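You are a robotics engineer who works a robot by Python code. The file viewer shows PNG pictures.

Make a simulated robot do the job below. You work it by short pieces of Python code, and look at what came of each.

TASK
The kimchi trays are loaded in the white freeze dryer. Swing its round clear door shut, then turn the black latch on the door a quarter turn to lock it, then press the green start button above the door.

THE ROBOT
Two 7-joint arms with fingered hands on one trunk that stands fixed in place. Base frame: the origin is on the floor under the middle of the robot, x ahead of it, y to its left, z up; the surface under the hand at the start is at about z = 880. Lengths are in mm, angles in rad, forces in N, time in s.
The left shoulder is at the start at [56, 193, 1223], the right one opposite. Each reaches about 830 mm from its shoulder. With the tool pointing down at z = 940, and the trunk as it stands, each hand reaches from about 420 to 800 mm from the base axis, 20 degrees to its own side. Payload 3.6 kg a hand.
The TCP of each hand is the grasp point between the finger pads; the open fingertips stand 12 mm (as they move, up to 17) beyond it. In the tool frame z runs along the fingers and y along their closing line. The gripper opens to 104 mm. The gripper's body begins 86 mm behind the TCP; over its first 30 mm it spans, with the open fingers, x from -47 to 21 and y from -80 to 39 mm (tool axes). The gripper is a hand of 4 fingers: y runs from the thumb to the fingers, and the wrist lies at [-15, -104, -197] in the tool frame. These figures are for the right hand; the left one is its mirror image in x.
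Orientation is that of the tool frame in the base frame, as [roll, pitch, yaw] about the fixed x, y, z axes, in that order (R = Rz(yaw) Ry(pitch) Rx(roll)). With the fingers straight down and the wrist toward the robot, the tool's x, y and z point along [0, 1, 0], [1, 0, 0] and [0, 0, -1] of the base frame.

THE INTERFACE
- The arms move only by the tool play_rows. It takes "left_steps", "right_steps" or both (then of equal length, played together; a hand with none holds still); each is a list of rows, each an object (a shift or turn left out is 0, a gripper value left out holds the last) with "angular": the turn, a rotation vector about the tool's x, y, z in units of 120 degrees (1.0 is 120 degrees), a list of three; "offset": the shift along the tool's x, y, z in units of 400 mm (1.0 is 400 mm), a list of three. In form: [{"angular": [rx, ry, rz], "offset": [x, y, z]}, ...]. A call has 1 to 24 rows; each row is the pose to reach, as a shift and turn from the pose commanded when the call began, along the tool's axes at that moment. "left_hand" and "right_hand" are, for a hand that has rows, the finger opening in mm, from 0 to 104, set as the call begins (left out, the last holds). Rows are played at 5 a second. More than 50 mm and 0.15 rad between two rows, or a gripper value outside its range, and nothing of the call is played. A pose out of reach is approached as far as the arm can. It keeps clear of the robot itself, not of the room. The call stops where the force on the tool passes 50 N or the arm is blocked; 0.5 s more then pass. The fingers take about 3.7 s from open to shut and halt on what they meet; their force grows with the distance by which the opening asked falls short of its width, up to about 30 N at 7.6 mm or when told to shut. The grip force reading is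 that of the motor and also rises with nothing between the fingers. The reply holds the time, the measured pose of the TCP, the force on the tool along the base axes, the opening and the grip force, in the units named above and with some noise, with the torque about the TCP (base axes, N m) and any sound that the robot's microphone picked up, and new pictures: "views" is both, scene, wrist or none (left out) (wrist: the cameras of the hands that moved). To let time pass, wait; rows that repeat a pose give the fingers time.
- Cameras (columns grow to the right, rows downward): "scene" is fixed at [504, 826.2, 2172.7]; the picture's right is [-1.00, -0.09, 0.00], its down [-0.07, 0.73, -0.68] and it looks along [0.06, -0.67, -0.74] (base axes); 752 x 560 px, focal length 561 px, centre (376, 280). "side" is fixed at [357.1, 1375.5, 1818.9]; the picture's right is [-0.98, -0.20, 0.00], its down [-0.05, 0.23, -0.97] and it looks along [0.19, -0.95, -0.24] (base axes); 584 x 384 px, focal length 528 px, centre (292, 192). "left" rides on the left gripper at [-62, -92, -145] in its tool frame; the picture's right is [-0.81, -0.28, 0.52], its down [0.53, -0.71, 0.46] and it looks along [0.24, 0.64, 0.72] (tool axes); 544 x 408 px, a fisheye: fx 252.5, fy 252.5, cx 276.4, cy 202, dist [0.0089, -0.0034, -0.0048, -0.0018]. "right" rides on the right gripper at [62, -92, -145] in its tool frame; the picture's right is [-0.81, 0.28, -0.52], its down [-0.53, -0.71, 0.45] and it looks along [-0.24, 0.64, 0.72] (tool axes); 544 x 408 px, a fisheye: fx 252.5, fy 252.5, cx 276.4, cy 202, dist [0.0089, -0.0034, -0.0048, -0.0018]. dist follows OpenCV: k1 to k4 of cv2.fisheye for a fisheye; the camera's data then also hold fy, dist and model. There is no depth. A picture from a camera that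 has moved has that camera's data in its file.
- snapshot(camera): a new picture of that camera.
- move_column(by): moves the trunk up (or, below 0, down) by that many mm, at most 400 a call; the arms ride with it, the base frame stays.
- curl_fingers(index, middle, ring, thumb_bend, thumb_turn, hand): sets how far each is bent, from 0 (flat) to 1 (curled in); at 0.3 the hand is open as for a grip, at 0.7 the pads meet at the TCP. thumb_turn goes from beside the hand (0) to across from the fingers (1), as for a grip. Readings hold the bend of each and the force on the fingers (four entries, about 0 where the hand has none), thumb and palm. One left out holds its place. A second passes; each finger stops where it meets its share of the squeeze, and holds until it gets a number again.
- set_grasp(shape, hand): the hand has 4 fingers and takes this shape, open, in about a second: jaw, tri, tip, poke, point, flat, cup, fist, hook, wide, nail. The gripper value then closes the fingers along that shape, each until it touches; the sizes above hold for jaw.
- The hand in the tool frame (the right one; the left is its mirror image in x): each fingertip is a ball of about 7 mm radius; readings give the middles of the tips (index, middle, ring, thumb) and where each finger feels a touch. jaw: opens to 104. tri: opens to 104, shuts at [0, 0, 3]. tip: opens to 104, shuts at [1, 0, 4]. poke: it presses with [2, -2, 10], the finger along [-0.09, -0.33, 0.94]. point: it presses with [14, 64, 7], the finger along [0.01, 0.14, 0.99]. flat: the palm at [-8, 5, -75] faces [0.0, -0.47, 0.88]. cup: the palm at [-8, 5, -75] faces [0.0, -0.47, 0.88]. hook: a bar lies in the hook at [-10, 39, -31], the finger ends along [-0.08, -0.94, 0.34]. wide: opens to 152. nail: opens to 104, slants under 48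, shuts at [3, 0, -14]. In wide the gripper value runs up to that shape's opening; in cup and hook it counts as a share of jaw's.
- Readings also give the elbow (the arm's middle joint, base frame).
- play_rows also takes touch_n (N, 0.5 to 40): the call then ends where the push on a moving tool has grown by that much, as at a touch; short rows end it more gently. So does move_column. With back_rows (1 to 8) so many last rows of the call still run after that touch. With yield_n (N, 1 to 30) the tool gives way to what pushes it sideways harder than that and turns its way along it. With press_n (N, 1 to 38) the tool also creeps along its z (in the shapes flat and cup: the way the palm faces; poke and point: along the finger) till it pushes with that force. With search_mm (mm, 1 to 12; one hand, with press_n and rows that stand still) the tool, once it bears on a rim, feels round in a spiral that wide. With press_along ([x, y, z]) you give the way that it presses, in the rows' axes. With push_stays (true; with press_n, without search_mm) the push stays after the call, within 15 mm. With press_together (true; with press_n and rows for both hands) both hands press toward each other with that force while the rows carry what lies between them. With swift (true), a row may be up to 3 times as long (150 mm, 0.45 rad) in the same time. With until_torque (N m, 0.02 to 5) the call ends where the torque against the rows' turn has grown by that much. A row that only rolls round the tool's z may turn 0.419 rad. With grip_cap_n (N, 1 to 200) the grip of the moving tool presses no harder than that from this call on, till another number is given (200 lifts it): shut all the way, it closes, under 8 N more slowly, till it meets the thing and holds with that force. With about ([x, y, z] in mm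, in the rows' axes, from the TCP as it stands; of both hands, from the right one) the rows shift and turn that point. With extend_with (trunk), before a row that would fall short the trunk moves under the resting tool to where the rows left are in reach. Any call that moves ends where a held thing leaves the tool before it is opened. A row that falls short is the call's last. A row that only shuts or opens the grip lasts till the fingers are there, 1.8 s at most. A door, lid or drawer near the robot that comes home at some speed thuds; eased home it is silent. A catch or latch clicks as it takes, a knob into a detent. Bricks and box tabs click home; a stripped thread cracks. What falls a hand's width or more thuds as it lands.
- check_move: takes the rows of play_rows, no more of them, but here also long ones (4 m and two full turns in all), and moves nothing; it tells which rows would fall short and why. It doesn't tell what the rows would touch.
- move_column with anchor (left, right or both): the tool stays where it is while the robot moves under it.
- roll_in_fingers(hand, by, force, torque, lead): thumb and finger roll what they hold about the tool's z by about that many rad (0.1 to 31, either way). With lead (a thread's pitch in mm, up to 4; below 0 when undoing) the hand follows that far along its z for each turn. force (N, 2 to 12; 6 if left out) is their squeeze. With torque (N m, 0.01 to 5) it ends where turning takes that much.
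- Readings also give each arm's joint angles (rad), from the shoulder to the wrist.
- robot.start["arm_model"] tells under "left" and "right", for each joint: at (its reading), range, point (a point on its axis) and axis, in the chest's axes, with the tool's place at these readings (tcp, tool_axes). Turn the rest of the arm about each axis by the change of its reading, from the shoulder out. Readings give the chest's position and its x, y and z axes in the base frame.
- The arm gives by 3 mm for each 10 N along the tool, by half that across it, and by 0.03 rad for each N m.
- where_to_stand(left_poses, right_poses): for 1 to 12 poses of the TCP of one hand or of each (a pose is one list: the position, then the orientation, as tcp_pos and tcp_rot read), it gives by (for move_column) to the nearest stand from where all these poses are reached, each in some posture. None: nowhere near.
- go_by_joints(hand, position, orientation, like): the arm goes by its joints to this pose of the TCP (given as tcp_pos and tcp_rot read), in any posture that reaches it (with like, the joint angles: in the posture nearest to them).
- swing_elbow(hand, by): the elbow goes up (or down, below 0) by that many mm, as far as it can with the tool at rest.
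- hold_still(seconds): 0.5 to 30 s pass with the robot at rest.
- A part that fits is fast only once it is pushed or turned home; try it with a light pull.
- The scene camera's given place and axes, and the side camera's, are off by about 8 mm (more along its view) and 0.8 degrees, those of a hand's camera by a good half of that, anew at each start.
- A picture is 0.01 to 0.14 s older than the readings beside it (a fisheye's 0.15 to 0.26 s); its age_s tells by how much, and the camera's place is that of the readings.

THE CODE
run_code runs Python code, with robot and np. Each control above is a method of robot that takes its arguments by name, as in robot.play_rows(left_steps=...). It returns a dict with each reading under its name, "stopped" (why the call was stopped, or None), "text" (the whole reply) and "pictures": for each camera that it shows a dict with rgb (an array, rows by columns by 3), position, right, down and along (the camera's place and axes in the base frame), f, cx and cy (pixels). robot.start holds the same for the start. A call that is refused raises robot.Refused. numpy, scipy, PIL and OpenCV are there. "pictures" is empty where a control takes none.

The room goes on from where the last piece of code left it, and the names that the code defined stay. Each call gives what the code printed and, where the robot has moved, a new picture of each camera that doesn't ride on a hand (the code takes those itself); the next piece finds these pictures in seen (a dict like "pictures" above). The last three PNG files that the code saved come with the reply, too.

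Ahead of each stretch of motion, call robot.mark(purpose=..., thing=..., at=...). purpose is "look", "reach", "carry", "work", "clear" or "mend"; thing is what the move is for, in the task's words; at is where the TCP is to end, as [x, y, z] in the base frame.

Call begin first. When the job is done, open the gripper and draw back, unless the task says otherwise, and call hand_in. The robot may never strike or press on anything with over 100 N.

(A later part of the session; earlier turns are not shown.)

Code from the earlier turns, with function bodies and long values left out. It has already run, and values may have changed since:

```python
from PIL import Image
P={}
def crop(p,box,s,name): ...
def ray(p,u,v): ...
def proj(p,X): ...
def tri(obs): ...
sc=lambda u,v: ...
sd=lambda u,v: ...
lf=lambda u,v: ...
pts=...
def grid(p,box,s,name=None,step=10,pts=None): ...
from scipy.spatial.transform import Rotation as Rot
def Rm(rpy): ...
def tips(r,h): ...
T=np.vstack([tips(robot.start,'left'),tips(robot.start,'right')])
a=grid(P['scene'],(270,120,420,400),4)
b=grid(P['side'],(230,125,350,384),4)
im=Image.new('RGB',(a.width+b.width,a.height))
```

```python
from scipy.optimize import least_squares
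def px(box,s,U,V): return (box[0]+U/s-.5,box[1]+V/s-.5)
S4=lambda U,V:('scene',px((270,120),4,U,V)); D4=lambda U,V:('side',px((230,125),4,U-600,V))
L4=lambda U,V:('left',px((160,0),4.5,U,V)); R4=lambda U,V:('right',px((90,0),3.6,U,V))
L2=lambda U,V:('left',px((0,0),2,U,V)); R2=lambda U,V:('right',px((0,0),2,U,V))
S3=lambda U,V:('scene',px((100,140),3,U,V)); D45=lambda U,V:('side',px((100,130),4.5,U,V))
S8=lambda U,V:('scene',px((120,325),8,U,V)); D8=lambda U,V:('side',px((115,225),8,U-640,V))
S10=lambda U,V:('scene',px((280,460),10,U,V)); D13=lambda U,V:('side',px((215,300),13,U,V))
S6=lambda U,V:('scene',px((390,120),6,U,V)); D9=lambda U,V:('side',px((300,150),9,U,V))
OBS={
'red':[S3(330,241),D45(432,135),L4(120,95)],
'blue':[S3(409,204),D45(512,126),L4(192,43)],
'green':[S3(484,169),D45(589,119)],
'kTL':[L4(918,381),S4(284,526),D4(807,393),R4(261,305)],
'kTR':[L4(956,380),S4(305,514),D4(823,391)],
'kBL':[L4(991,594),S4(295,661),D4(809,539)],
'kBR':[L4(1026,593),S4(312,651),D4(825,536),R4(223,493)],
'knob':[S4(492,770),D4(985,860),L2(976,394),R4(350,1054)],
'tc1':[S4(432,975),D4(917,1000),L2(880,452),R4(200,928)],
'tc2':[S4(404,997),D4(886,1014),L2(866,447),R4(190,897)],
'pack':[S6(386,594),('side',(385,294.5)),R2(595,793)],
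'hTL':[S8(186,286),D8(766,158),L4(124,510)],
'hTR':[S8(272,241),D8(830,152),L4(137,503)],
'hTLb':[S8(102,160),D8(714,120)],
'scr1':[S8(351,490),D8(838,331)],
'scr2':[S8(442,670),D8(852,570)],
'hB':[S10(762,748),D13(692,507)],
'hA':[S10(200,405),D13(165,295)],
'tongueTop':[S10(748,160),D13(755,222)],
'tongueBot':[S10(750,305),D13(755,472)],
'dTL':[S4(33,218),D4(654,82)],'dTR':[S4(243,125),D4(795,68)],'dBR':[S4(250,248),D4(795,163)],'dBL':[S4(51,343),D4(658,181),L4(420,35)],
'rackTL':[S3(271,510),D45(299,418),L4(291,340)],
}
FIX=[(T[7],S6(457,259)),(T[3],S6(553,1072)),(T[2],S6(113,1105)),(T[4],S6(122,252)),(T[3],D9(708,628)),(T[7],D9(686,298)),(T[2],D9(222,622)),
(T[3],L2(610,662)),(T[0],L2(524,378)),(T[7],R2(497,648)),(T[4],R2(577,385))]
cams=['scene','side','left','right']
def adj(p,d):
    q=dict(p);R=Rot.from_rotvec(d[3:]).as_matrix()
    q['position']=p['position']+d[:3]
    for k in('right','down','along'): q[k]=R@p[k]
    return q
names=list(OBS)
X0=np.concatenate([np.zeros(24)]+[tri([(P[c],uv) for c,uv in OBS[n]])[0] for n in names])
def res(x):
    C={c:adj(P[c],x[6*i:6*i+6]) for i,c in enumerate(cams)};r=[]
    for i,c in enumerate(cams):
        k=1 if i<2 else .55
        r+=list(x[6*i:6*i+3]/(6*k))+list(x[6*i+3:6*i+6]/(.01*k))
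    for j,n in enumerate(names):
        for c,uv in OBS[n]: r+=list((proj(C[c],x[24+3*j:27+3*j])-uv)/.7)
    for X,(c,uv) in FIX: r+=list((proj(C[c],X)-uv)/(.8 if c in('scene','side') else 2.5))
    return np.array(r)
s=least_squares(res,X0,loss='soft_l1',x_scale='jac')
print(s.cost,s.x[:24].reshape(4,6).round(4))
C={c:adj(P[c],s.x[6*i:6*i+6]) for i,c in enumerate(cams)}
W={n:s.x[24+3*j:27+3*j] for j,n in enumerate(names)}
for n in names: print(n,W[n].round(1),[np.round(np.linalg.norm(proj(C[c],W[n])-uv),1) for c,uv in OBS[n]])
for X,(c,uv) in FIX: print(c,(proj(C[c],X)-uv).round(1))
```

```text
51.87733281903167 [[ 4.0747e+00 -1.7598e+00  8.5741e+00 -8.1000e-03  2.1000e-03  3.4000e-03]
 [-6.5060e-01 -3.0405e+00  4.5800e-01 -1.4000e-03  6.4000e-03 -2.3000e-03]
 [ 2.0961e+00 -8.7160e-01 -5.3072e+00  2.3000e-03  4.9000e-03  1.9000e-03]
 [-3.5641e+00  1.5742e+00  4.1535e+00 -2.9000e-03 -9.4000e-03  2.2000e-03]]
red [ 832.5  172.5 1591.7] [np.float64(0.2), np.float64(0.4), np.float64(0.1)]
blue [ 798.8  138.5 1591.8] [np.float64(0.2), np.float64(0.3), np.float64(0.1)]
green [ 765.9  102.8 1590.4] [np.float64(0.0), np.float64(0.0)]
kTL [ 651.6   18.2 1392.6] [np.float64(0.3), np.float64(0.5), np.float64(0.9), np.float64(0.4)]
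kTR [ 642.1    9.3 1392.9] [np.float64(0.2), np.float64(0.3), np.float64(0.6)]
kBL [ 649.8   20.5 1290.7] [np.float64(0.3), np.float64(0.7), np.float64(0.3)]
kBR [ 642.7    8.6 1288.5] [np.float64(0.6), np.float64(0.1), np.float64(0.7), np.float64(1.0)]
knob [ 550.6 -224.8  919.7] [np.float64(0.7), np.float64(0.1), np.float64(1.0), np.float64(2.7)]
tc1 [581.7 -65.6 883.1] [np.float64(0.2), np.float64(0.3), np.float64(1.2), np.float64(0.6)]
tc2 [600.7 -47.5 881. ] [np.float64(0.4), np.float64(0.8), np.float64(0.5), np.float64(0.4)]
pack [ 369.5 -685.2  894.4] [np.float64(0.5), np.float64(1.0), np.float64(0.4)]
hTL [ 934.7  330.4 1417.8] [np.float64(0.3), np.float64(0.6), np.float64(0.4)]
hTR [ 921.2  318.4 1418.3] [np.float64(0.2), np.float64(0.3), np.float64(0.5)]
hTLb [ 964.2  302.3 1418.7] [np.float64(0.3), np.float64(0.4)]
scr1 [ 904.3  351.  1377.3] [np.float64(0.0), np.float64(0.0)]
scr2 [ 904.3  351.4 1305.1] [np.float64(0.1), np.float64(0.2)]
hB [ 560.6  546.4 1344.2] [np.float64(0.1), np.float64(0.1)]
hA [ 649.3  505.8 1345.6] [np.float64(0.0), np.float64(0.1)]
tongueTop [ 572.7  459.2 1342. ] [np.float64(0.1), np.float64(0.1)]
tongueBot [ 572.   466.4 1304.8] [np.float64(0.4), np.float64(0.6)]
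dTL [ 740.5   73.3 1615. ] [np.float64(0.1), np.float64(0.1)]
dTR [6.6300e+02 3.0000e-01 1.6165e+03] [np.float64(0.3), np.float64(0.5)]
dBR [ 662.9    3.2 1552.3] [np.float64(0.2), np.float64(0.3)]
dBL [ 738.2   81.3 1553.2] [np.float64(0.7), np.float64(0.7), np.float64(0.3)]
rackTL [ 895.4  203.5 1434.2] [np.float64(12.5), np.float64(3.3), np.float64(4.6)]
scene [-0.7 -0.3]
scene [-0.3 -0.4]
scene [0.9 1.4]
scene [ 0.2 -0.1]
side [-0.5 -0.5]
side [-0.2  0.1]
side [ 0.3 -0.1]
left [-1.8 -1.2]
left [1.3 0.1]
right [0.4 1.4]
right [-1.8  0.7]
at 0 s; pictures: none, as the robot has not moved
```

```python
rim=[S3(*a) for a in [(176,690),(215,653),(300,672),(400,718),(500,790),(600,875),(680,968),(725,1035),(260,845),(330,915),(420,990),(500,1048),(590,1098)]]+\
[D45(*a) for a in [(232,422),(290,380),(355,368),(450,390),(550,455),(620,530),(690,650),(735,780),(742,840),(738,980),(715,1050),(660,1118),(470,1138),(380,1085),(300,1005),(240,920),(197,815)]]+\
[R2(*a) for a in [(55,156),(100,158),(150,146),(180,128)]]+[L2(*a) for a in [(228,300),(260,262),(300,240),(350,238),(370,577),(400,570)]]
tt=np.linspace(0,2*np.pi,1440)
def projN(p,X): 
    d=np.array(X,float)-p['position']; x,y,z=d@p['right'],d@p['down'],d@p['along']
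    if p.get('model')=='fisheye':
        r=np.hypot(x,y); th=np.arctan2(r,z); k=p['dist']
        rd=th*(1+k[0]*th**2+k[1]*th**4+k[2]*th**6+k[3]*th**8)
        return np.c_[p['cx']+p['f']*rd*x/r,p['cy']+p['fy']*rd*y/r]
    return np.c_[p['cx']+p['f']*x/z,p['cy']+p['f']*y/z]
def circ(x,t=tt): return x[:3]+x[4]*(np.outer(np.cos(t),[np.cos(x[3]),np.sin(x[3]),0])+np.outer(np.sin(t),[0,0,1]))
def rr(x,obs):
    U={c:projN(C[c],circ(x)) for c in cams};r=[]
    for c,uv in obs:
        i=np.argmin(np.linalg.norm(U[c][:-1]-uv,axis=1));t=U[c][i+1]-U[c][i];t/=np.linalg.norm(t);d=np.array(uv)-U[c][i]
        r.append(t[0]*d[1]-t[1]*d[0])
    return np.array(r)
f=least_squares(rr,[750,410,1340,np.radians(155),195],args=(rim,),x_scale=[1,1,1,.005,1],loss='soft_l1')
print(f.x,np.degrees(f.x[3]),f.fun.round(1))
dc=f.x.copy()
a=np.array([np.cos(dc[3]),np.sin(dc[3]),0]);o=np.array([a[1],-a[0],0])
for n in ['hA','hB','tongueTop','tongueBot','scr1','hTL','hTR']: print(n,((W[n]-dc[:3])@a).round(1),((W[n]-dc[:3])@o).round(1),(W[n]-dc[:3])[2].round(1))
# handle outline on horizontal planes
def onz(c,uv,z):
    p,d=ray(C[c],*uv);X=p+d*(z-p[2])/d[2];return ((X-dc[:3])@a).round(1),((X-dc[:3])@o).round(1)
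for nm,uv,z in [('A in top',(240,338),1347),('B in top',(812,680),1347),('B out bot',(755,792),1333),('A out bot',(195,440),1333),('hub L base',(535,345),1343),('hub R base',(668,435),1337),('hub L front',(455,455),1343)]:
    print(nm,onz(*S10(*uv),z))
grid(C['scene'],(100,200,400,560),3,'a.png',pts=circ(dc,np.linspace(0,6.28,60)))
grid(C['left'],(80,80,280,330),4,'b.png',pts=list(circ(dc,np.linspace(0,6.28,60)))+[W['hA'],W['hB'],W['tongueTop'],W['tongueBot']])
```

```text
[ 749.52011924  417.23977259 1341.54056899    2.69598716  188.59582281] 154.46868615237233 [-0.5 -0.6 -0.8  0.6 -0.3  0.  -1.  -0.5  0.1 -0.5 -0.9 -0.3 -0.3  0.6
  0.3 -0.5 -1.  -0.7 -0.1  0.2  1.1  0.7  1.4  1.7  1.1 -0.3 -0.4 -0.1
  0.8  0.4  0.6  0.8 -0.5  0.1 -0.5 -0.3 -0.7 -0.7  0.9  1.1]
hA 128.6 36.7 4.1
hB 226.2 35.1 2.6
tongueTop 177.6 -38.3 0.5
tongueBot 181.4 -32.2 -36.7
scr1 -168.2 7.0 35.8
hTL -204.6 1.5 76.3
hTR -197.5 -15.2 76.8
A in top (np.float64(128.1), np.float64(25.9))
B in top (np.float64(228.0), np.float64(24.2))
B out bot (np.float64(226.4), np.float64(37.7))
A out bot (np.float64(127.0), np.float64(38.1))
hub L base (np.float64(165.6), np.float64(2.9))
hub R base (np.float64(188.7), np.float64(2.1))
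hub L front (np.float64(164.6), np.float64(22.7))
at 0 s; pictures: a.png, b.png
```

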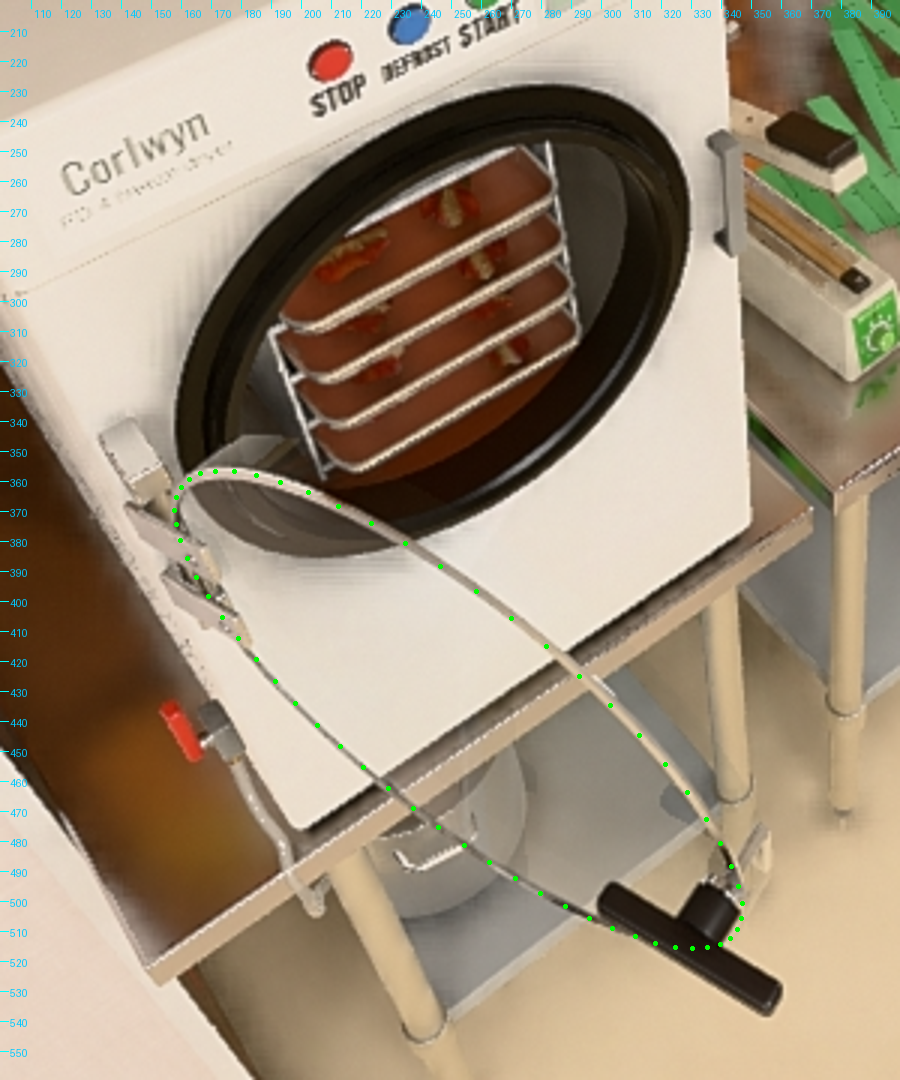

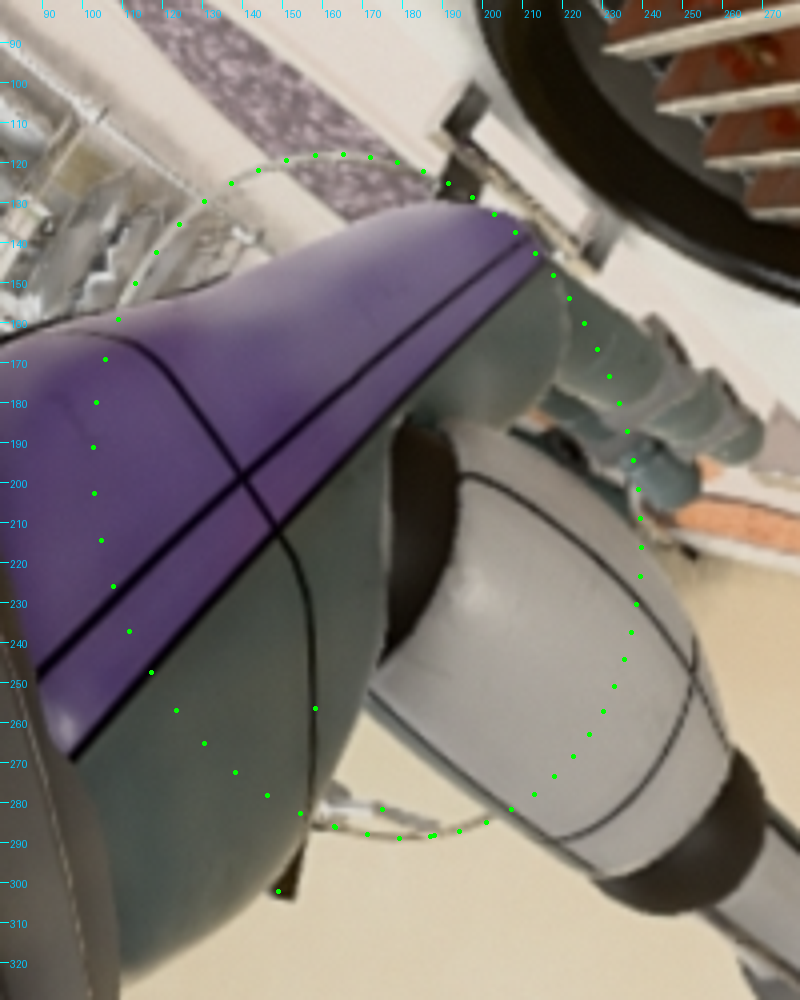

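```python
AM=robot.start['arm_model']['left']
def fk(q,r):
    R=np.eye(3);t=np.zeros(3);pts=[]
    for i in range(7):
        p=np.array(AM['point'][i]);pts.append(R@p+t)
        Ri=Rot.from_rotvec(np.array(AM['axis'][i])*(q[i]-AM['at'][i])).as_matrix()
        t=t+R@(p-Ri@p);R=R@Ri
    Cx=np.array(r['chest axes']).T;c=np.array(r['chest position'])
    return c+Cx@(R@np.array(AM['tcp'])+t),Cx@R@np.array(AM['tool_axes']).T,c+np.array(pts)@Cx.T
r=robot.start
print(fk(r['left_joint angles'],r))
lo,hi=np.array(AM['range']).T
def ik(p,R,q0,r,w=1.):
    def f(q):
        P_,R_,_=fk(q,r);return np.r_[P_-p,300*Rot.from_matrix(R_@R.T).as_rotvec(),w*(q-q0)]
    s=least_squares(f,np.clip(q0,lo+1e-4,hi-1e-4),bounds=(lo,hi));return s.x,np.linalg.norm(s.fun[:6])
H=np.array([934.4,317.8,1340.5]);TH0=dc[3];THC=np.radians(225);Z=np.array([0,0,1.])
def dpt(th,al,out,z=0): return H+al*np.array([np.cos(th),np.sin(th),0])+out*np.array([np.sin(th),-np.cos(th),0])+z*Z
def Rt(yaw,roll=0,pitch=0):
    z=np.array([np.cos(yaw),np.sin(yaw),0]);return np.c_[np.cross(Z,z),Z,z]@Rot.from_rotvec([pitch,0,0]).as_matrix()@Rot.from_rotvec([0,0,roll]).as_matrix()
def rows(poses,p0,R0):
    return [{'offset':list(R0.T@(p-p0)/400),'angular':list(Rot.from_matrix(R0.T@R).as_rotvec()/np.radians(120))} for p,R in poses]
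def cur(r): return np.array(r['left_tcp_pos']),Rm(r['left_tcp_rot'])
from scipy.spatial.transform import Slerp
from math import comb
def bez(Ps,t): n=len(Ps)-1; return sum(comb(n,i)*t**i*(1-t)**(n-i)*np.array(Ps[i],float) for i in range(n+1))
def slerp(Ra,Rb,t): return Ra@Rot.from_rotvec(Rot.from_matrix(Ra.T@Rb).as_rotvec()*t).as_matrix()
p0,R0=cur(r)
pA=dpt(TH0,470,40);RA=Rt(np.radians(-25))
N=20
sm=lambda t:0.5*t+0.5*(3*t*t-2*t**3)
path1=[(bez([p0,[430,330,1440],[440,500,1345],pA],sm(i/N)),slerp(R0,RA,sm(i/N))) for i in range(1,N+1)]
seq=list(path1)+[(dpt(TH0,372,30),Rt(np.radians(-28)))]+[(dpt(TH0+(THC-TH0)*t,372+10*t,28),Rt(np.radians(-28-17*min(1,2*t)))) for t in np.linspace(0,1,8)]+[(dpt(THC,387,41),Rt(np.radians(-45),-t)) for t in np.linspace(0,1.6,5)]
q=np.array(r['left_joint angles'])
for p,R in seq:
    q,e=ik(p,R,q,r);pp=fk(q,r)[2];print(p.round(),q.round(2),round(e,1),pp[3].round(),np.linalg.norm(pp[5]-pp[1]).round())
print(robot.check_move(left_steps=rows(path1,p0,R0))['text'])
print(robot.check_move(left_steps=rows(seq[1:20:2]+seq[20:],p0,R0))['text'])
```

```text
(array([ 446.34208335,  193.02469771, 1474.87215547]), array([[-7.40992872e-04,  1.00001039e+00, -1.72783569e-03],
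       [ 1.00000096e+00,  8.02793693e-04, -4.32756419e-04],
       [-3.78616913e-04, -1.81875512e-03, -1.00004978e+00]]), array([[  55.916     ,  124.4       , 1223.098     ],
       [  55.916     ,  192.4       , 1223.098     ],
       [ 108.11673046,  242.82917764, 1282.19534917],
       [ 233.39567025,  336.99970642, 1437.05069518],
       [ 277.45405774,  311.8074928 , 1519.38691158],
       [ 342.13243445,  208.01487716, 1672.27797187],
       [ 375.25090775,  208.03544194, 1628.29093002]]))
[ 445.  204. 1473.] [ 2.81  0.63 -1.26  1.24 -1.57  1.98 -2.51] 0.0 [ 229.  354. 1429.] 522.0
[ 443.  219. 1468.] [ 2.8   0.71 -1.24  1.33 -1.58  1.94 -2.5 ] 0.0 [ 222.  374. 1417.] 508.0
[ 442.  237. 1463.] [ 2.77  0.8  -1.21  1.43 -1.58  1.89 -2.51] 0.0 [ 213.  397. 1401.] 492.0
[ 441.  257. 1456.] [ 2.75  0.9  -1.19  1.52 -1.59  1.82 -2.53] 0.0 [ 202.  420. 1382.] 475.0
[ 440.  279. 1448.] [ 2.71  1.01 -1.16  1.61 -1.6   1.74 -2.55] 0.0 [ 187.  442. 1359.] 458.0
[ 440.  303. 1439.] [ 2.67  1.13 -1.14  1.69 -1.59  1.64 -2.6 ] 0.0 [ 168.  463. 1334.] 442.0
[ 440.  328. 1429.] [ 2.62  1.26 -1.12  1.76 -1.58  1.51 -2.66] 0.0 [ 145.  481. 1307.] 428.0
[ 442.  354. 1418.] [ 2.57  1.38 -1.12  1.81 -1.55  1.36 -2.74] 0.0 [ 118.  494. 1281.] 418.0
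[ 444.  379. 1407.] [ 2.52  1.51 -1.15  1.83 -1.5   1.18 -2.84] 0.0 [  89.  502. 1257.] 412.0
[ 448.  405. 1396.] [ 2.49  1.62 -1.2   1.83 -1.42  0.99 -2.97] 0.0 [  61.  505. 1238.] 412.0
[ 453.  429. 1386.] [ 2.97  1.7  -1.71  1.87 -1.45  0.88 -3.  ] 14.8 [  53.  505. 1211.] 404.0
[ 459.  452. 1376.] [ 2.97  1.77 -1.77  1.9  -1.49  0.74 -3.  ] 34.3 [  43.  504. 1192.] 396.0
[ 466.  474. 1367.] [ 2.97  1.82 -1.84  1.92 -1.53  0.59 -3.  ] 52.5 [  36.  502. 1178.] 392.0
[ 474.  493. 1359.] [ 2.92  1.85 -1.88  1.92 -1.57  0.42 -3.  ] 68.6 [  29.  500. 1170.] 391.0
[ 483.  509. 1353.] [ 2.62  1.84 -1.75  1.92 -1.57  0.15 -3.  ] 82.0 [  15.  501. 1185.] 393.0
[ 493.  523. 1348.] [ 2.08  1.72 -1.44  1.43 -2.83 -0.64 -1.67] 0.0 [  37.  505. 1225.] 491.0
[ 502.  535. 1345.] [ 2.09  1.67 -1.5   1.33 -2.67 -0.75 -1.82] 0.0 [  55.  506. 1225.] 508.0
[ 512.  544. 1342.] [ 2.07  1.61 -1.54  1.23 -2.55 -0.85 -1.91] 0.0 [  73.  505. 1226.] 524.0
[ 520.  551. 1341.] [ 2.04  1.55 -1.56  1.13 -2.47 -0.94 -1.96] 0.0 [  92.  504. 1226.] 538.0
[ 528.  556. 1340.] [ 2.01  1.49 -1.57  1.04 -2.41 -1.02 -1.99] 0.0 [ 109.  501. 1225.] 550.0
[ 612.  505. 1340.] [ 2.    1.23 -1.57  0.84 -2.39 -1.01 -2.01] 0.0 [ 189.  476. 1227.] 571.0
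[ 611.  503. 1340.] [ 2.    1.24 -1.56  0.86 -2.39 -1.   -2.02] 0.0 [ 186.  477. 1227.] 569.0
[ 582.  444. 1340.] [ 1.99  1.38 -1.55  1.23 -2.32 -0.9  -2.14] 0.0 [ 144.  493. 1225.] 523.0
[ 564.  381. 1340.] [ 1.98  1.43 -1.54  1.48 -2.25 -0.83 -2.25] 0.0 [ 128.  497. 1225.] 483.0
[ 557.  315. 1340.] [ 1.97  1.41 -1.52  1.64 -2.17 -0.77 -2.35] 0.0 [ 135.  496. 1224.] 453.0
[ 562.  249. 1340.] [ 1.94  1.33 -1.5   1.75 -2.04 -0.69 -2.54] 0.0 [ 158.  489. 1222.] 430.0
[ 579.  184. 1340.] [ 1.9   1.2  -1.45  1.8  -1.84 -0.6  -2.81] 0.0 [ 196.  472. 1217.] 419.0
[ 606.  123. 1340.] [ 1.71  0.99 -1.18  1.75 -1.79 -0.46 -3.  ] 0.0 [ 246.  439. 1184.] 429.0
[ 644.   67. 1340.] [ 1.6   0.73 -0.98  1.6  -1.97 -0.31 -3.  ] 0.0 [ 294.  382. 1149.] 461.0
[ 632.   73. 1340.] [ 1.53  0.74 -0.88  1.66 -2.   -0.26 -3.  ] 0.0 [ 286.  386. 1135.] 448.0
[ 632.   73. 1340.] [ 1.18  0.26 -0.23  1.81 -2.46  0.31 -2.73] 0.0 [ 289.  267. 1028.] 418.0
[ 632.   73. 1340.] [ 1.15 -0.08 -0.02  1.92 -2.8   0.69 -2.44] 0.0 [ 288.  168. 1014.] 393.0
[ 632.   73. 1340.] [ 1.22 -0.4   0.25  1.94 -2.86  1.   -2.46] 29.1 [ 287.   77. 1045.] 387.0
[ 632.   73. 1340.] [ 1.73  0.65 -0.9   1.97 -2.86  1.2  -0.58] 0.1 [ 315.  363. 1177.] 381.0
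left hand would fall short: row 11, 12, 13, 14, 15, 16, 17, 18, 19, 20 (row 11: joint 1, 7 at its end (1 is at the shoulder); short by 19.0 mm and 0.07 rad; another posture of the arm reaches the last pose; with extend_with the robot looks for a place from which the rows are in reach)
left fingertips at the last pose, as now bent (base frame): [[529.0, 551.0, 1397.0], [537.0, 566.0, 1398.0], [540.0, 583.0, 1399.0], [530.0, 556.0, 1280.0]]
left hand would fall short: row 6, 7, 8, 9, 10, 11, 12, 13, 14, 15, 16, 17 (row 6: joint 7 at its end (1 is at the shoulder); short by 44.0 mm and 0.175 rad; another posture of the arm reaches the last pose; with extend_with the robot looks for a place from which the rows are in reach)
left fingertips at the last pose, as now bent (base frame): [[676.0, 113.0, 1344.0], [677.0, 113.0, 1327.0], [674.0, 116.0, 1310.0], [592.0, 31.0, 1341.0]]
at 0 s; pictures: scene, side
```

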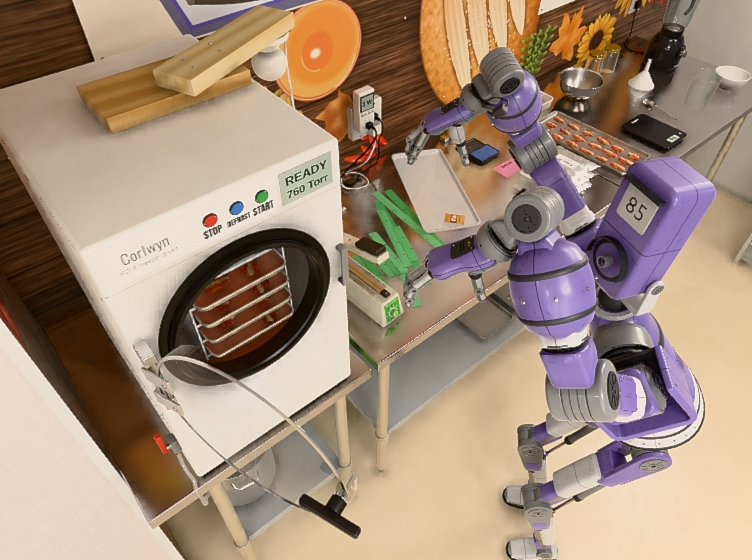

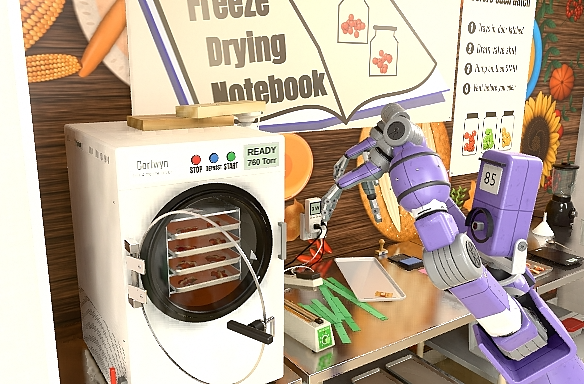

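```python
import itertools
hand=np.array(list(itertools.product([-24,47],[-68,0,74],[-129,-60,15]))+[[-62,-92,-145],[-85,-92,-145],[15,-104,-197]],float)
def doordist(X,th=TH0):
    a=np.array([np.cos(th),np.sin(th),0]);o=np.array([a[1],-a[0],0]);d=X-dpt(th,209.7,0)
    rad=np.hypot(d@a,d[:,2]);return np.hypot(np.maximum(rad-190,0),np.maximum(abs(d@o)-12,0))
for like in ([1.3,0.9,-0.6,1.0,-0.1,1.1,1.1],[1.7,1.2,-1.1,1.0,0.3,1.1,1.1],[2.0,1.5,-1.57,1.0,0.7,1.0,1.1]):
    qA,e=ik(pA,RA,np.array(like),r);print('qA',qA.round(2),e)
    q0=np.array(r['left_joint angles'])
    for t in np.linspace(0,1,11):
        p,R,pp=fk(q0+(qA-q0)*t,r);print('  ',p.round(),R[:,2].round(2),doordist(p+hand@R.T).min().round(),pp[3].round())
    q=qA
    for p,R in seq[20:]:
        q,e=ik(p,R,q,r);pp=fk(q,r)[2];print(p.round(),q.round(2),round(e,1),pp[3].round())
```

```text
qA [ 1.06  1.41 -0.38  1.04  0.42  0.94  1.29] 0.016291705885525337
   [ 446.  193. 1475.] [-0. -0. -1.] 237.0 [ 233.  337. 1437.]
   [ 471.  170. 1439.] [-0.15 -0.45 -0.88] 189.0 [ 256.  361. 1396.]
   [ 490.  162. 1423.] [-0.23 -0.81 -0.54] 164.0 [ 268.  383. 1353.]
   [ 511.  174. 1418.] [-0.15 -0.98 -0.11] 154.0 [ 270.  404. 1310.]
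   [ 534.  209. 1414.] [ 0.06 -0.96  0.28] 80.0 [ 262.  424. 1271.]
   [ 556.  260. 1403.] [ 0.36 -0.79  0.49] 18.0 [ 246.  441. 1237.]
   [ 571.  322. 1385.] [ 0.64 -0.57  0.51] 10.0 [ 223.  457. 1210.]
   [ 574.  387. 1363.] [ 0.84 -0.39  0.38] 10.0 [ 196.  471. 1192.]
   [ 565.  449. 1345.] [ 0.93 -0.31  0.19] 0.0 [ 167.  483. 1183.]
   [ 548.  505. 1336.] [ 0.94 -0.34  0.04] 13.0 [ 139.  492. 1183.]
   [ 528.  556. 1341.] [ 0.91 -0.42  0.  ] 55.0 [ 114.  499. 1192.]
[ 612.  505. 1340.] [ 1.51  1.12 -0.6   0.84  0.1   0.91  1.39] 0.0 [ 201.  467. 1177.]
[ 611.  503. 1340.] [ 1.49  1.13 -0.59  0.86  0.11  0.9   1.38] 0.0 [ 198.  468. 1176.]
[ 582.  444. 1340.] [ 1.23  1.25 -0.47  1.23  0.31  0.77  1.27] 0.0 [ 155.  485. 1167.]
[ 564.  381. 1340.] [ 1.07  1.29 -0.38  1.48  0.44  0.68  1.18] 0.0 [ 138.  489. 1163.]
[ 557.  315. 1340.] [ 1.06  1.24 -0.37  1.64  0.45  0.58  1.13] 0.0 [ 146.  484. 1152.]
[ 562.  249. 1340.] [ 1.13  1.13 -0.42  1.75  0.42  0.44  1.08] 0.0 [ 172.  469. 1133.]
[ 579.  184. 1340.] [ 1.21  0.96 -0.48  1.8   0.36  0.27  1.  ] 0.0 [ 211.  440. 1111.]
[ 606.  123. 1340.] [ 1.31  0.77 -0.56  1.75  0.3   0.17  0.94] 0.0 [ 256.  399. 1099.]
[ 644.   67. 1340.] [ 1.41  0.59 -0.64  1.6   0.25  0.16  0.88] 0.0 [ 297.  350. 1100.]
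[ 632.   73. 1340.] [ 1.38  0.61 -0.62  1.66  0.25  0.13  0.88] 0.0 [ 289.  358. 1095.]
[ 632.   73. 1340.] [ 1.23  0.42 -0.39  1.81  0.24 -0.23  1.  ] 0.0 [ 288.  309. 1048.]
[ 632.   73. 1340.] [ 1.18  0.2  -0.25  1.92  0.15 -0.61  1.18] 0.0 [ 293.  248. 1026.]
[ 632.   73. 1340.] [ 1.22  0.02 -0.16  1.97  0.05 -0.99  1.38] 0.0 [ 303.  193. 1031.]
[ 632.   73. 1340.] [ 1.31 -0.13 -0.08  1.97 -0.01 -1.34  1.58] 0.0 [ 318.  149. 1057.]
qA [ 1.61  1.49 -1.11  1.04  0.66  0.99  1.18] 0.0052724093475772
   [ 446.  193. 1475.] [-0. -0. -1.] 237.0 [ 233.  337. 1437.]
   [ 465.  177. 1442.] [-0.14 -0.42 -0.89] 189.0 [ 247.  362. 1405.]
   [ 480.  170. 1427.] [-0.22 -0.77 -0.6 ] 162.0 [ 253.  385. 1371.]
   [ 496.  178. 1423.] [-0.16 -0.97 -0.2 ] 155.0 [ 253.  407. 1338.]
   [ 517.  204. 1422.] [ 0.04 -0.99  0.17] 101.0 [ 246.  427. 1307.]
   [ 538.  247. 1417.] [ 0.32 -0.86  0.4 ] 35.0 [ 232.  445. 1278.]
   [ 556.  301. 1404.] [ 0.6  -0.66  0.46] 5.0 [ 214.  461. 1254.]
   [ 565.  362. 1386.] [ 0.81 -0.48  0.35] 35.0 [ 191.  475. 1235.]
   [ 563.  426. 1365.] [ 0.91 -0.38  0.18] 3.0 [ 165.  486. 1222.]
   [ 550.  491. 1349.] [ 0.93 -0.37  0.04] 14.0 [ 137.  495. 1216.]
   [ 528.  556. 1341.] [ 0.91 -0.42  0.  ] 55.0 [ 110.  501. 1217.]
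[ 612.  505. 1340.] [ 1.77  1.21 -1.15  0.84  0.51  0.96  1.22] 0.0 [ 191.  475. 1207.]
[ 611.  503. 1340.] [ 1.76  1.22 -1.15  0.86  0.52  0.95  1.21] 0.0 [ 188.  476. 1207.]
[ 582.  444. 1340.] [ 1.67  1.36 -1.13  1.23  0.69  0.85  1.07] 0.0 [ 145.  492. 1208.]
[ 564.  381. 1340.] [ 1.62  1.42 -1.12  1.48  0.8   0.78  0.95] 0.0 [ 129.  497. 1210.]
[ 557.  315. 1340.] [ 1.61  1.39 -1.11  1.64  0.87  0.72  0.85] 0.0 [ 136.  495. 1207.]
[ 562.  249. 1340.] [ 1.59  1.31 -1.08  1.75  0.96  0.6   0.68] 0.0 [ 160.  487. 1197.]
[ 579.  184. 1340.] [ 1.56  1.15 -1.    1.8   1.09  0.46  0.44] 0.0 [ 199.  467. 1177.]
[ 606.  123. 1340.] [ 1.54  0.94 -0.94  1.75  1.16  0.34  0.24] 0.0 [ 248.  430. 1153.]
[ 644.   67. 1340.] [ 1.59  0.72 -0.96  1.6   1.15  0.3   0.16] 0.0 [ 294.  381. 1145.]
[ 632.   73. 1340.] [ 1.55  0.75 -0.91  1.66  1.18  0.27  0.12] 0.0 [ 286.  388. 1139.]
[ 632.   73. 1340.] [ 1.18  0.26 -0.23  1.81  0.69 -0.32  0.4 ] 0.0 [ 289.  266. 1027.]
[ 632.   73. 1340.] [ 1.15 -0.08 -0.02  1.92  0.35 -0.69  0.69] 0.0 [ 288.  167. 1015.]
[ 632.   73. 1340.] [ 1.21 -0.32  0.09  1.97  0.07 -1.01  0.96] 0.0 [ 291.   98. 1038.]
[ 632.   73. 1340.] [ 1.32 -0.4   0.12  1.97 -0.11 -1.32  1.28] 0.0 [ 303.   74. 1071.]
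qA [ 2.01  1.49 -1.56  1.04  0.73  1.02  1.15] 0.000225988692904053
   [ 446.  193. 1475.] [-0. -0. -1.] 237.0 [ 233.  337. 1437.]
   [ 461.  181. 1446.] [-0.13 -0.4  -0.91] 191.0 [ 240.  362. 1411.]
   [ 474.  175. 1433.] [-0.19 -0.75 -0.64] 161.0 [ 243.  385. 1385.]
   [ 489.  182. 1430.] [-0.13 -0.95 -0.27] 154.0 [ 240.  407. 1358.]
   [ 508.  204. 1431.] [ 0.06 -0.99  0.09] 119.0 [ 233.  427. 1331.]
   [ 528.  243. 1429.] [ 0.32 -0.89  0.33] 44.0 [ 221.  445. 1306.]
   [ 547.  294. 1420.] [ 0.59 -0.69  0.41] 13.0 [ 205.  461. 1283.]
   [ 558.  353. 1403.] [ 0.8  -0.51  0.32] 43.0 [ 185.  475. 1263.]
   [ 559.  417. 1381.] [ 0.9  -0.4   0.16] 0.0 [ 162.  486. 1246.]
   [ 549.  484. 1360.] [ 0.92 -0.38  0.03] 10.0 [ 137.  495. 1234.]
   [ 528.  556. 1340.] [ 0.91 -0.42  0.  ] 55.0 [ 109.  501. 1225.]
[ 612.  505. 1340.] [ 2.    1.23 -1.56  0.84  0.75  1.01  1.13] 0.0 [ 188.  476. 1227.]
[ 611.  503. 1340.] [ 2.    1.24 -1.56  0.86  0.75  1.    1.12] 0.0 [ 186.  477. 1227.]
[ 582.  444. 1340.] [ 1.98  1.38 -1.54  1.23  0.82  0.9   1.  ] 0.0 [ 144.  493. 1225.]
[ 564.  381. 1340.] [ 1.97  1.43 -1.53  1.48  0.89  0.83  0.9 ] 0.0 [ 128.  497. 1224.]
[ 557.  315. 1340.] [ 1.96  1.41 -1.52  1.64  0.97  0.77  0.79] 0.0 [ 135.  496. 1224.]
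[ 562.  249. 1340.] [ 1.94  1.33 -1.49  1.75  1.1   0.69  0.6 ] 0.0 [ 158.  489. 1222.]
[ 579.  184. 1340.] [ 1.9   1.2  -1.44  1.8   1.3   0.6   0.33] 0.0 [ 196.  472. 1217.]
[ 606.  123. 1340.] [ 1.88  1.02 -1.4   1.75  1.45  0.55  0.1 ] 0.0 [ 244.  443. 1210.]
[ 644.   67. 1340.] [ 1.88  0.81 -1.4   1.6   1.5   0.54  0.01] 0.0 [ 291.  398. 1206.]
[ 632.   73. 1340.] [ 1.87  0.85 -1.38  1.66  1.53  0.53 -0.03] 0.0 [ 282.  408. 1205.]
[ 632.   73. 1340.] [ 1.92  0.86 -1.45  1.81  2.19  0.65 -0.3 ] 0.0 [ 282.  409. 1214.]
[ 632.   73. 1340.] [ 1.98  0.84 -1.47  1.92  2.68  0.82 -0.38] 0.0 [ 285.  406. 1227.]
[ 632.   73. 1340.] [ 2.74  0.63 -2.43  1.95  2.86  1.01  0.53] 29.0 [ 260.  362. 1389.]
[ 632.   73. 1340.] [ 2.84  0.61 -2.57  1.9   2.86  0.75  1.  ] 71.4 [ 245.  358. 1410.]
at 0 s; pictures: none, as the robot has not moved
```

```python
for pB,yaw in (([410,560,1345],-15),([430,570,1345],-25),([380,540,1345],-20)):
    pB=np.array(pB,float);RB=Rt(np.radians(yaw))
    qB,e=ik(pB,RB,np.array([0.8,1.2,-0.3,1.5,0.3,1.0,1.2]),r);print('qB',qB.round(2),e)
    jp=[]
    for t in np.linspace(0,1,11):
        p,R,pp=fk(q0+(qB-q0)*t,r);jp.append((p,Rot.from_matrix(R).as_matrix()));print('  ',p.round(),R[:,2].round(2),doordist(p+hand@R.T).min().round(),pp[3].round(),pp[5].round())
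    sq=jp[1:]+[seq[20]]+seq[22:29]+seq[30:]
    print(robot.check_move(left_steps=rows(sq,p0,R0))['text'])
```

```text
qB [ 0.02  1.06  1.08  1.58 -0.23  0.65  1.7 ] 0.017252143740698132
   [ 446.  193. 1475.] [-0. -0. -1.] 237.0 [ 233.  337. 1437.] [ 342.  208. 1672.]
   [ 479.  142. 1435.] [-0.14 -0.49 -0.86] 210.0 [ 275.  353. 1380.] [ 402.  246. 1617.]
   [ 500.  120. 1420.] [-0.23 -0.86 -0.46] 199.0 [ 298.  369. 1316.] [ 448.  293. 1552.]
   [ 521.  137. 1416.] [-0.15 -0.99  0.05] 173.0 [ 301.  385. 1250.] [ 475.  347. 1478.]
   [ 544.  190. 1408.] [ 0.1  -0.87  0.48] 87.0 [ 286.  402. 1187.] [ 482.  405. 1401.]
   [ 559.  266. 1385.] [ 0.43 -0.61  0.66] 27.0 [ 255.  417. 1134.] [ 466.  461. 1328.]
   [ 557.  350. 1352.] [ 0.72 -0.33  0.61] 49.0 [ 212.  432. 1095.] [ 429.  514. 1268.]
   [ 533.  429. 1322.] [ 0.9  -0.14  0.42] 4.0 [ 161.  446. 1072.] [ 377.  559. 1227.]
   [ 494.  492. 1307.] [ 0.98 -0.07  0.2 ] 62.0 [ 109.  458. 1065.] [ 320.  593. 1210.]
   [ 450.  536. 1315.] [ 0.99 -0.13  0.05] 113.0 [  60.  468. 1075.] [ 266.  616. 1216.]
   [ 410.  560. 1345.] [ 0.97 -0.26  0.  ] 160.0 [  20.  477. 1097.] [ 223.  626. 1241.]
left hand would fall short: row 6, 7, 8 (row 6: joint 6 at its end (1 is at the shoulder); short by 77.0 mm and 4.869 rad; another posture of the arm reaches the last pose; with extend_with the robot looks for a place from which the rows are in reach)
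left fingertips at the last pose, as now bent (base frame): [[676.0, 113.0, 1344.0], [677.0, 113.0, 1327.0], [674.0, 116.0, 1310.0], [592.0, 31.0, 1341.0]]
qB [ 0.24  1.19  0.85  1.28 -0.14  0.91  1.71] 0.015806178613429294
   [ 446.  193. 1475.] [-0. -0. -1.] 237.0 [ 233.  337. 1437.] [ 342.  208. 1672.]
   [ 478.  155. 1437.] [-0.14 -0.49 -0.86] 196.0 [ 270.  356. 1383.] [ 402.  257. 1621.]
   [ 501.  144. 1420.] [-0.22 -0.86 -0.47] 176.0 [ 290.  375. 1324.] [ 448.  312. 1558.]
   [ 525.  166. 1411.] [-0.12 -0.99  0.02] 157.0 [ 293.  394. 1264.] [ 477.  371. 1486.]
   [ 548.  217. 1398.] [ 0.14 -0.9   0.41] 61.0 [ 279.  412. 1209.] [ 485.  432. 1411.]
   [ 563.  288. 1374.] [ 0.47 -0.67  0.58] 1.0 [ 252.  429. 1162.] [ 472.  490. 1340.]
   [ 561.  366. 1343.] [ 0.74 -0.42  0.53] 31.0 [ 215.  444. 1127.] [ 439.  543. 1281.]
   [ 540.  438. 1317.] [ 0.9  -0.26  0.34] 0.0 [ 173.  459. 1106.] [ 394.  589. 1241.]
   [ 506.  498. 1305.] [ 0.97 -0.21  0.15] 54.0 [ 130.  471. 1100.] [ 343.  625. 1221.]
   [ 466.  542. 1315.] [ 0.96 -0.28  0.02] 103.0 [  91.  482. 1108.] [ 295.  652. 1222.]
   [ 430.  570. 1345.] [ 0.91 -0.42  0.  ] 149.0 [  60.  490. 1125.] [ 258.  667. 1241.]
left hand would fall short: row 6, 7, 8, 9, 10, 11, 12, 13, 14 (row 6: joint 6 at its end (1 is at the shoulder); short by 74.0 mm and 5.079 rad; another posture of the arm reaches the last pose; with extend_with the robot looks for a place from which the rows are in reach)
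left fingertips at the last pose, as now bent (base frame): [[676.0, 113.0, 1344.0], [677.0, 113.0, 1327.0], [674.0, 116.0, 1310.0], [592.0, 31.0, 1341.0]]
qB [-0.04  1.01  1.17  1.64 -0.25  0.73  1.81] 0.016840067903320363
   [ 446.  193. 1475.] [-0. -0. -1.] 237.0 [ 233.  337. 1437.] [ 342.  208. 1672.]
   [ 478.  139. 1434.] [-0.14 -0.49 -0.86] 213.0 [ 276.  351. 1379.] [ 401.  243. 1617.]
   [ 496.  116. 1418.] [-0.24 -0.85 -0.46] 204.0 [ 300.  367. 1314.] [ 447.  289. 1551.]
   [ 516.  131. 1413.] [-0.17 -0.98  0.05] 177.0 [ 304.  382. 1246.] [ 475.  342. 1476.]
   [ 537.  183. 1403.] [ 0.09 -0.88  0.47] 94.0 [ 289.  398. 1181.] [ 481.  400. 1398.]
   [ 550.  259. 1379.] [ 0.42 -0.63  0.65] 36.0 [ 257.  413. 1126.] [ 463.  458. 1324.]
   [ 545.  342. 1345.] [ 0.72 -0.36  0.6 ] 62.0 [ 211.  427. 1085.] [ 424.  511. 1263.]
   [ 517.  418. 1314.] [ 0.9  -0.19  0.4 ] 18.0 [ 157.  440. 1060.] [ 368.  557. 1221.]
   [ 474.  480. 1301.] [ 0.97 -0.14  0.19] 86.0 [ 102.  452. 1053.] [ 306.  591. 1204.]
   [ 424.  520. 1311.] [ 0.98 -0.21  0.04] 137.0 [  49.  462. 1064.] [ 246.  613. 1212.]
   [ 380.  540. 1345.] [ 0.94 -0.34  0.  ] 186.0 [   5.  471. 1088.] [ 200.  622. 1241.]
left hand would fall short: row 6, 7, 8 (row 6: joint 6 at its end (1 is at the shoulder); short by 75.0 mm and 4.747 rad; another posture of the arm reaches the last pose; with extend_with the robot looks for a place from which the rows are in reach)
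left fingertips at the last pose, as now bent (base frame): [[676.0, 113.0, 1344.0], [677.0, 113.0, 1327.0], [674.0, 116.0, 1310.0], [592.0, 31.0, 1341.0]]
at 0 s; pictures: scene, side
```

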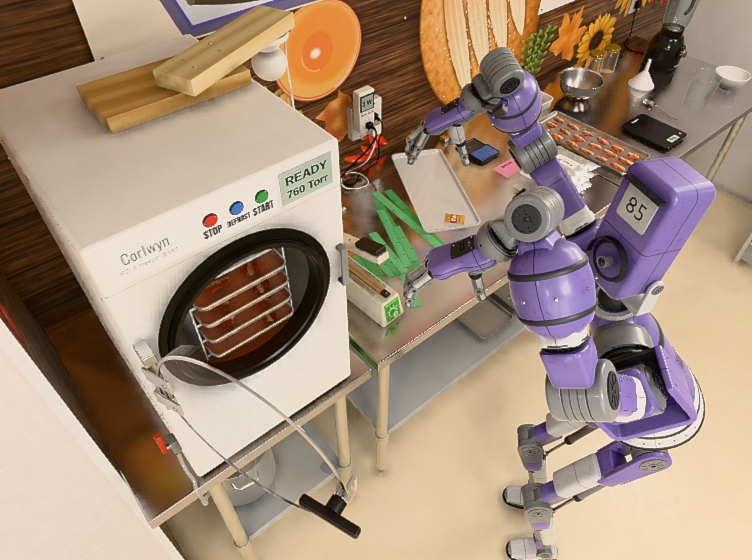

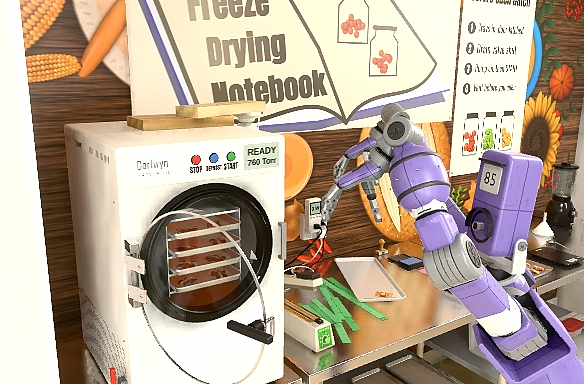

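```python
def rows(poses,p0,R0):
    out=[];prev=np.zeros(3)
    for p,R in poses:
        v=Rot.from_matrix(R0.T@R).as_rotvec();n=np.linalg.norm(v)
        if n>1e-6:
            v2=v*(1-2*np.pi/n)
            if np.linalg.norm(v2-prev)<np.linalg.norm(v-prev): v=v2
        prev=v
        out.append({'offset':[float(x) for x in R0.T@(p-p0)/400],'angular':[float(x) for x in v/np.radians(120)]})
    return out
PI=np.pi
GL=12.  # glass face, out from hinge plane
def pushpose(th,yaw,al=374,gap=0):
    R=Rt(yaw,PI);ring=np.array([28,0,2.]);return dpt(th,al,GL+7+gap)-R@ring,R
yaw0=np.radians(-18)
pC,RC=pushpose(TH0,yaw0,376,16)
print(pC)
N=24
def R1(t):
    # hand axis swings, hand rolls about it
    ha=np.array([0,.6,.8]);Rr=lambda a:Rot.from_rotvec(-ha*a).as_matrix()
    return slerp(R0,RC@Rr(-PI),t)@Rr(PI*t)
pD=pC-RC[:,2]*75
path1=[(bez([p0,[430,330,1440],[420,540,1345],pD],i/N),R1(i/N)) for i in range(1,N+1)]
swing=[pushpose(TH0+(THC-TH0)*t,yaw0+(np.radians(-45)-yaw0)*min(1,1.6*t),376-6*min(1,3*t)) for t in np.linspace(0,1,8)]
turn=[(dpt(THC,387,41),Rt(np.radians(-45),PI-t)) for t in np.linspace(0,1.6,5)]
nn=np.array([-1,1,0])/2**.5;ll=np.array([1,1,0])/2**.5
G=np.array([765,104,1591.5])
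Rp=Rt(np.radians(-45),0);pP=G-Rp@np.array([-14,64,7.])
press=[(bez([turn[-1][0],turn[-1][0]+130*nn,pP+100*nn,pP+50*nn],t),slerp(turn[-1][1],Rp,t)) for t in (.25,.5,.75,1)]+[(pP,Rp)]
seq=path1+[(pC,RC)]+swing+turn+press
q=np.array(r['left_joint angles']);Rl=R0
for p,R in seq:
    q,e=ik(p,R,q,r);pp=fk(q,r)[2];print(p.round(),q.round(2),round(e,1),pp[3].round(),np.linalg.norm(pp[5]-pp[1]).round(),doordist(p+hand@R.T).min().round(),round(Rot.from_matrix(Rl.T@R).magnitude(),3));Rl=R
print(robot.check_move(left_steps=rows(path1,p0,R0))['text'])
print(robot.check_move(left_steps=rows(path1[2::3]+[(pC,RC)]+swing[1::2]+turn+press,p0,R0))['text'])
```

```text
[ 616.95196581  538.68748677 1340.5       ]
[ 444.  210. 1471.] [ 2.81  0.64 -1.26  1.22 -1.56  2.   -2.41] 0.0 [ 228.  356. 1428.] 525.0 220.0 0.122
[ 442.  228. 1466.] [ 2.8   0.71 -1.25  1.27 -1.56  2.   -2.31] 0.0 [ 222.  375. 1417.] 517.0 200.0 0.122
[ 441.  247. 1460.] [ 2.79  0.78 -1.25  1.32 -1.55  1.99 -2.21] 0.0 [ 214.  392. 1405.] 510.0 181.0 0.122
[ 439.  266. 1454.] [ 2.77  0.85 -1.24  1.36 -1.55  1.97 -2.12] 0.0 [ 206.  409. 1392.] 503.0 165.0 0.122
[ 438.  285. 1447.] [ 2.76  0.92 -1.23  1.4  -1.55  1.96 -2.03] 0.0 [ 197.  424. 1379.] 497.0 152.0 0.122
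[ 437.  305. 1440.] [ 2.75  0.99 -1.22  1.43 -1.54  1.94 -1.95] 0.0 [ 188.  438. 1366.] 492.0 141.0 0.122
[ 437.  325. 1433.] [ 2.73  1.05 -1.22  1.45 -1.54  1.93 -1.87] 0.0 [ 178.  450. 1353.] 488.0 131.0 0.122
[ 437.  344. 1426.] [ 2.71  1.12 -1.21  1.46 -1.53  1.9  -1.8 ] 0.0 [ 168.  461. 1340.] 486.0 121.0 0.122
[ 437.  364. 1418.] [ 2.7   1.18 -1.21  1.47 -1.53  1.88 -1.73] 0.0 [ 158.  470. 1327.] 484.0 106.0 0.122
[ 439.  383. 1411.] [ 2.68  1.23 -1.21  1.47 -1.52  1.85 -1.66] 0.0 [ 148.  477. 1316.] 484.0 89.0 0.122
[ 440.  402. 1404.] [ 2.66  1.28 -1.21  1.47 -1.52  1.83 -1.59] 0.0 [ 139.  483. 1305.] 485.0 75.0 0.122
[ 443.  421. 1396.] [ 2.64  1.32 -1.22  1.45 -1.51  1.8  -1.52] 0.0 [ 131.  488. 1295.] 487.0 66.0 0.122
[ 446.  438. 1389.] [ 2.62  1.36 -1.22  1.44 -1.5   1.77 -1.46] 0.0 [ 124.  492. 1287.] 490.0 63.0 0.122
[ 450.  455. 1382.] [ 2.6   1.39 -1.23  1.42 -1.49  1.74 -1.39] 0.0 [ 118.  494. 1280.] 494.0 65.0 0.122
[ 455.  472. 1376.] [ 2.59  1.41 -1.24  1.39 -1.48  1.7  -1.32] 0.0 [ 113.  496. 1275.] 498.0 71.0 0.122
[ 460.  487. 1370.] [ 2.57  1.43 -1.25  1.36 -1.46  1.67 -1.24] 0.0 [ 110.  497. 1271.] 504.0 76.0 0.122
[ 467.  501. 1364.] [ 2.55  1.44 -1.26  1.32 -1.45  1.64 -1.17] 0.0 [ 109.  498. 1268.] 509.0 81.0 0.122
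[ 475.  514. 1359.] [ 2.53  1.44 -1.27  1.29 -1.43  1.61 -1.09] 0.0 [ 109.  498. 1266.] 515.0 80.0 0.122
[ 484.  526. 1354.] [ 2.51  1.44 -1.28  1.24 -1.42  1.58 -1.01] 0.0 [ 111.  498. 1266.] 522.0 78.0 0.122
[ 494.  536. 1350.] [ 2.5   1.43 -1.29  1.2  -1.4   1.55 -0.93] 0.0 [ 115.  497. 1267.] 528.0 76.0 0.122
[ 505.  545. 1346.] [ 2.48  1.41 -1.3   1.15 -1.38  1.53 -0.84] 0.0 [ 121.  496. 1268.] 535.0 76.0 0.122
[ 517.  553. 1343.] [ 2.47  1.38 -1.31  1.1  -1.37  1.5  -0.75] 0.0 [ 128.  493. 1271.] 542.0 64.0 0.122
[ 531.  558. 1342.] [ 2.45  1.35 -1.31  1.04 -1.35  1.48 -0.66] 0.0 [ 138.  490. 1275.] 550.0 50.0 0.122
[ 546.  562. 1340.] [ 2.44  1.3  -1.32  0.97 -1.34  1.46 -0.57] 0.0 [ 150.  486. 1279.] 558.0 35.0 0.122
[ 617.  539. 1340.] [ 2.41  1.08 -1.33  0.71 -1.35  1.39 -0.64] 0.0 [ 210.  453. 1302.] 583.0 6.0 0.0
[ 610.  524. 1340.] [ 2.39  1.14 -1.33  0.87 -1.35  1.37 -0.54] 0.0 [ 196.  464. 1293.] 569.0 0.0 0.0
[ 589.  462. 1340.] [ 2.37  1.24 -1.33  1.17 -1.29  1.36 -0.42] 0.0 [ 171.  478. 1280.] 532.0 0.0 0.108
[ 579.  397. 1340.] [ 2.36  1.26 -1.32  1.36 -1.24  1.33 -0.34] 0.0 [ 167.  481. 1276.] 503.0 43.0 0.108
[ 579.  330. 1340.] [ 2.34  1.22 -1.32  1.47 -1.2   1.29 -0.29] 0.0 [ 178.  476. 1278.] 485.0 72.0 0.108
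[ 589.  264. 1340.] [ 2.32  1.12 -1.32  1.5  -1.18  1.25 -0.27] 0.0 [ 204.  461. 1285.] 479.0 66.0 0.108
[ 609.  201. 1340.] [ 2.32  0.99 -1.34  1.49 -1.21  1.19 -0.2 ] 0.0 [ 236.  438. 1295.] 480.0 105.0 0.04
[ 639.  143. 1340.] [ 2.32  0.83 -1.37  1.42 -1.27  1.13 -0.12] 0.0 [ 271.  404. 1307.] 492.0 145.0 0.0
[ 678.   91. 1340.] [ 2.31  0.64 -1.4   1.24 -1.31  1.09 -0.13] 0.0 [ 306.  356. 1317.] 522.0 175.0 0.0
[ 632.   73. 1340.] [ 2.35  0.73 -1.41  1.49 -1.36  1.07  0.07] 0.0 [ 289.  378. 1320.] 480.0 211.0 0.0
[ 632.   73. 1340.] [ 2.27  0.7  -1.31  1.34 -1.1   1.13  0.12] 0.0 [ 299.  372. 1305.] 507.0 183.0 0.4
[ 632.   73. 1340.] [ 2.18  0.68 -1.23  1.21 -0.86  1.16  0.23] 0.0 [ 308.  368. 1287.] 526.0 173.0 0.4
[ 632.   73. 1340.] [ 2.08  0.67 -1.16  1.15 -0.65  1.14  0.36] 0.0 [ 314.  366. 1264.] 536.0 181.0 0.4
[ 632.   73. 1340.] [ 1.97  0.68 -1.09  1.15 -0.46  1.06  0.52] 0.0 [ 314.  369. 1236.] 535.0 175.0 0.4
[ 604.  130. 1370.] [ 1.88  0.84 -1.    1.28 -0.23  0.97  0.73] 0.0 [ 283.  408. 1219.] 517.0 139.0 0.385
[ 635.  161. 1434.] [ 1.97  0.76 -0.99  1.07 -0.1   0.92  1.  ] 0.0 [ 298.  390. 1239.] 546.0 114.0 0.385
[ 691.  169. 1498.] [ 2.13  0.56 -1.03  0.69 -0.05  0.85  1.27] 0.0 [ 328.  336. 1281.] 584.0 111.0 0.385
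[ 735.  154. 1528.] [ 2.2   0.4  -1.05  0.5   0.01  0.64  1.51] 0.0 [ 342.  291. 1304.] 596.0 134.0 0.385
[ 770.  119. 1528.] [ 2.26  0.2  -1.06  0.19  0.04  0.72  1.43] 17.5 [ 350.  229. 1324.] 603.0 151.0 0.0
every row is in reach
left fingertips at the last pose, as now bent (base frame): [[551.0, 567.0, 1281.0], [547.0, 551.0, 1280.0], [538.0, 536.0, 1279.0], [548.0, 562.0, 1398.0]]
left hand would fall short: row 23 (row 23: the arm is stretched; short by 37.0 mm and 0.0 rad; no clear posture reaches the last pose from here; with extend_with the robot looks for a place from which the rows are in reach)
left fingertips at the last pose, as now bent (base frame): [[769.0, 113.0, 1584.0], [782.0, 125.0, 1585.0], [791.0, 139.0, 1586.0], [772.0, 118.0, 1467.0]]
at 0 s; pictures: scene, side
```

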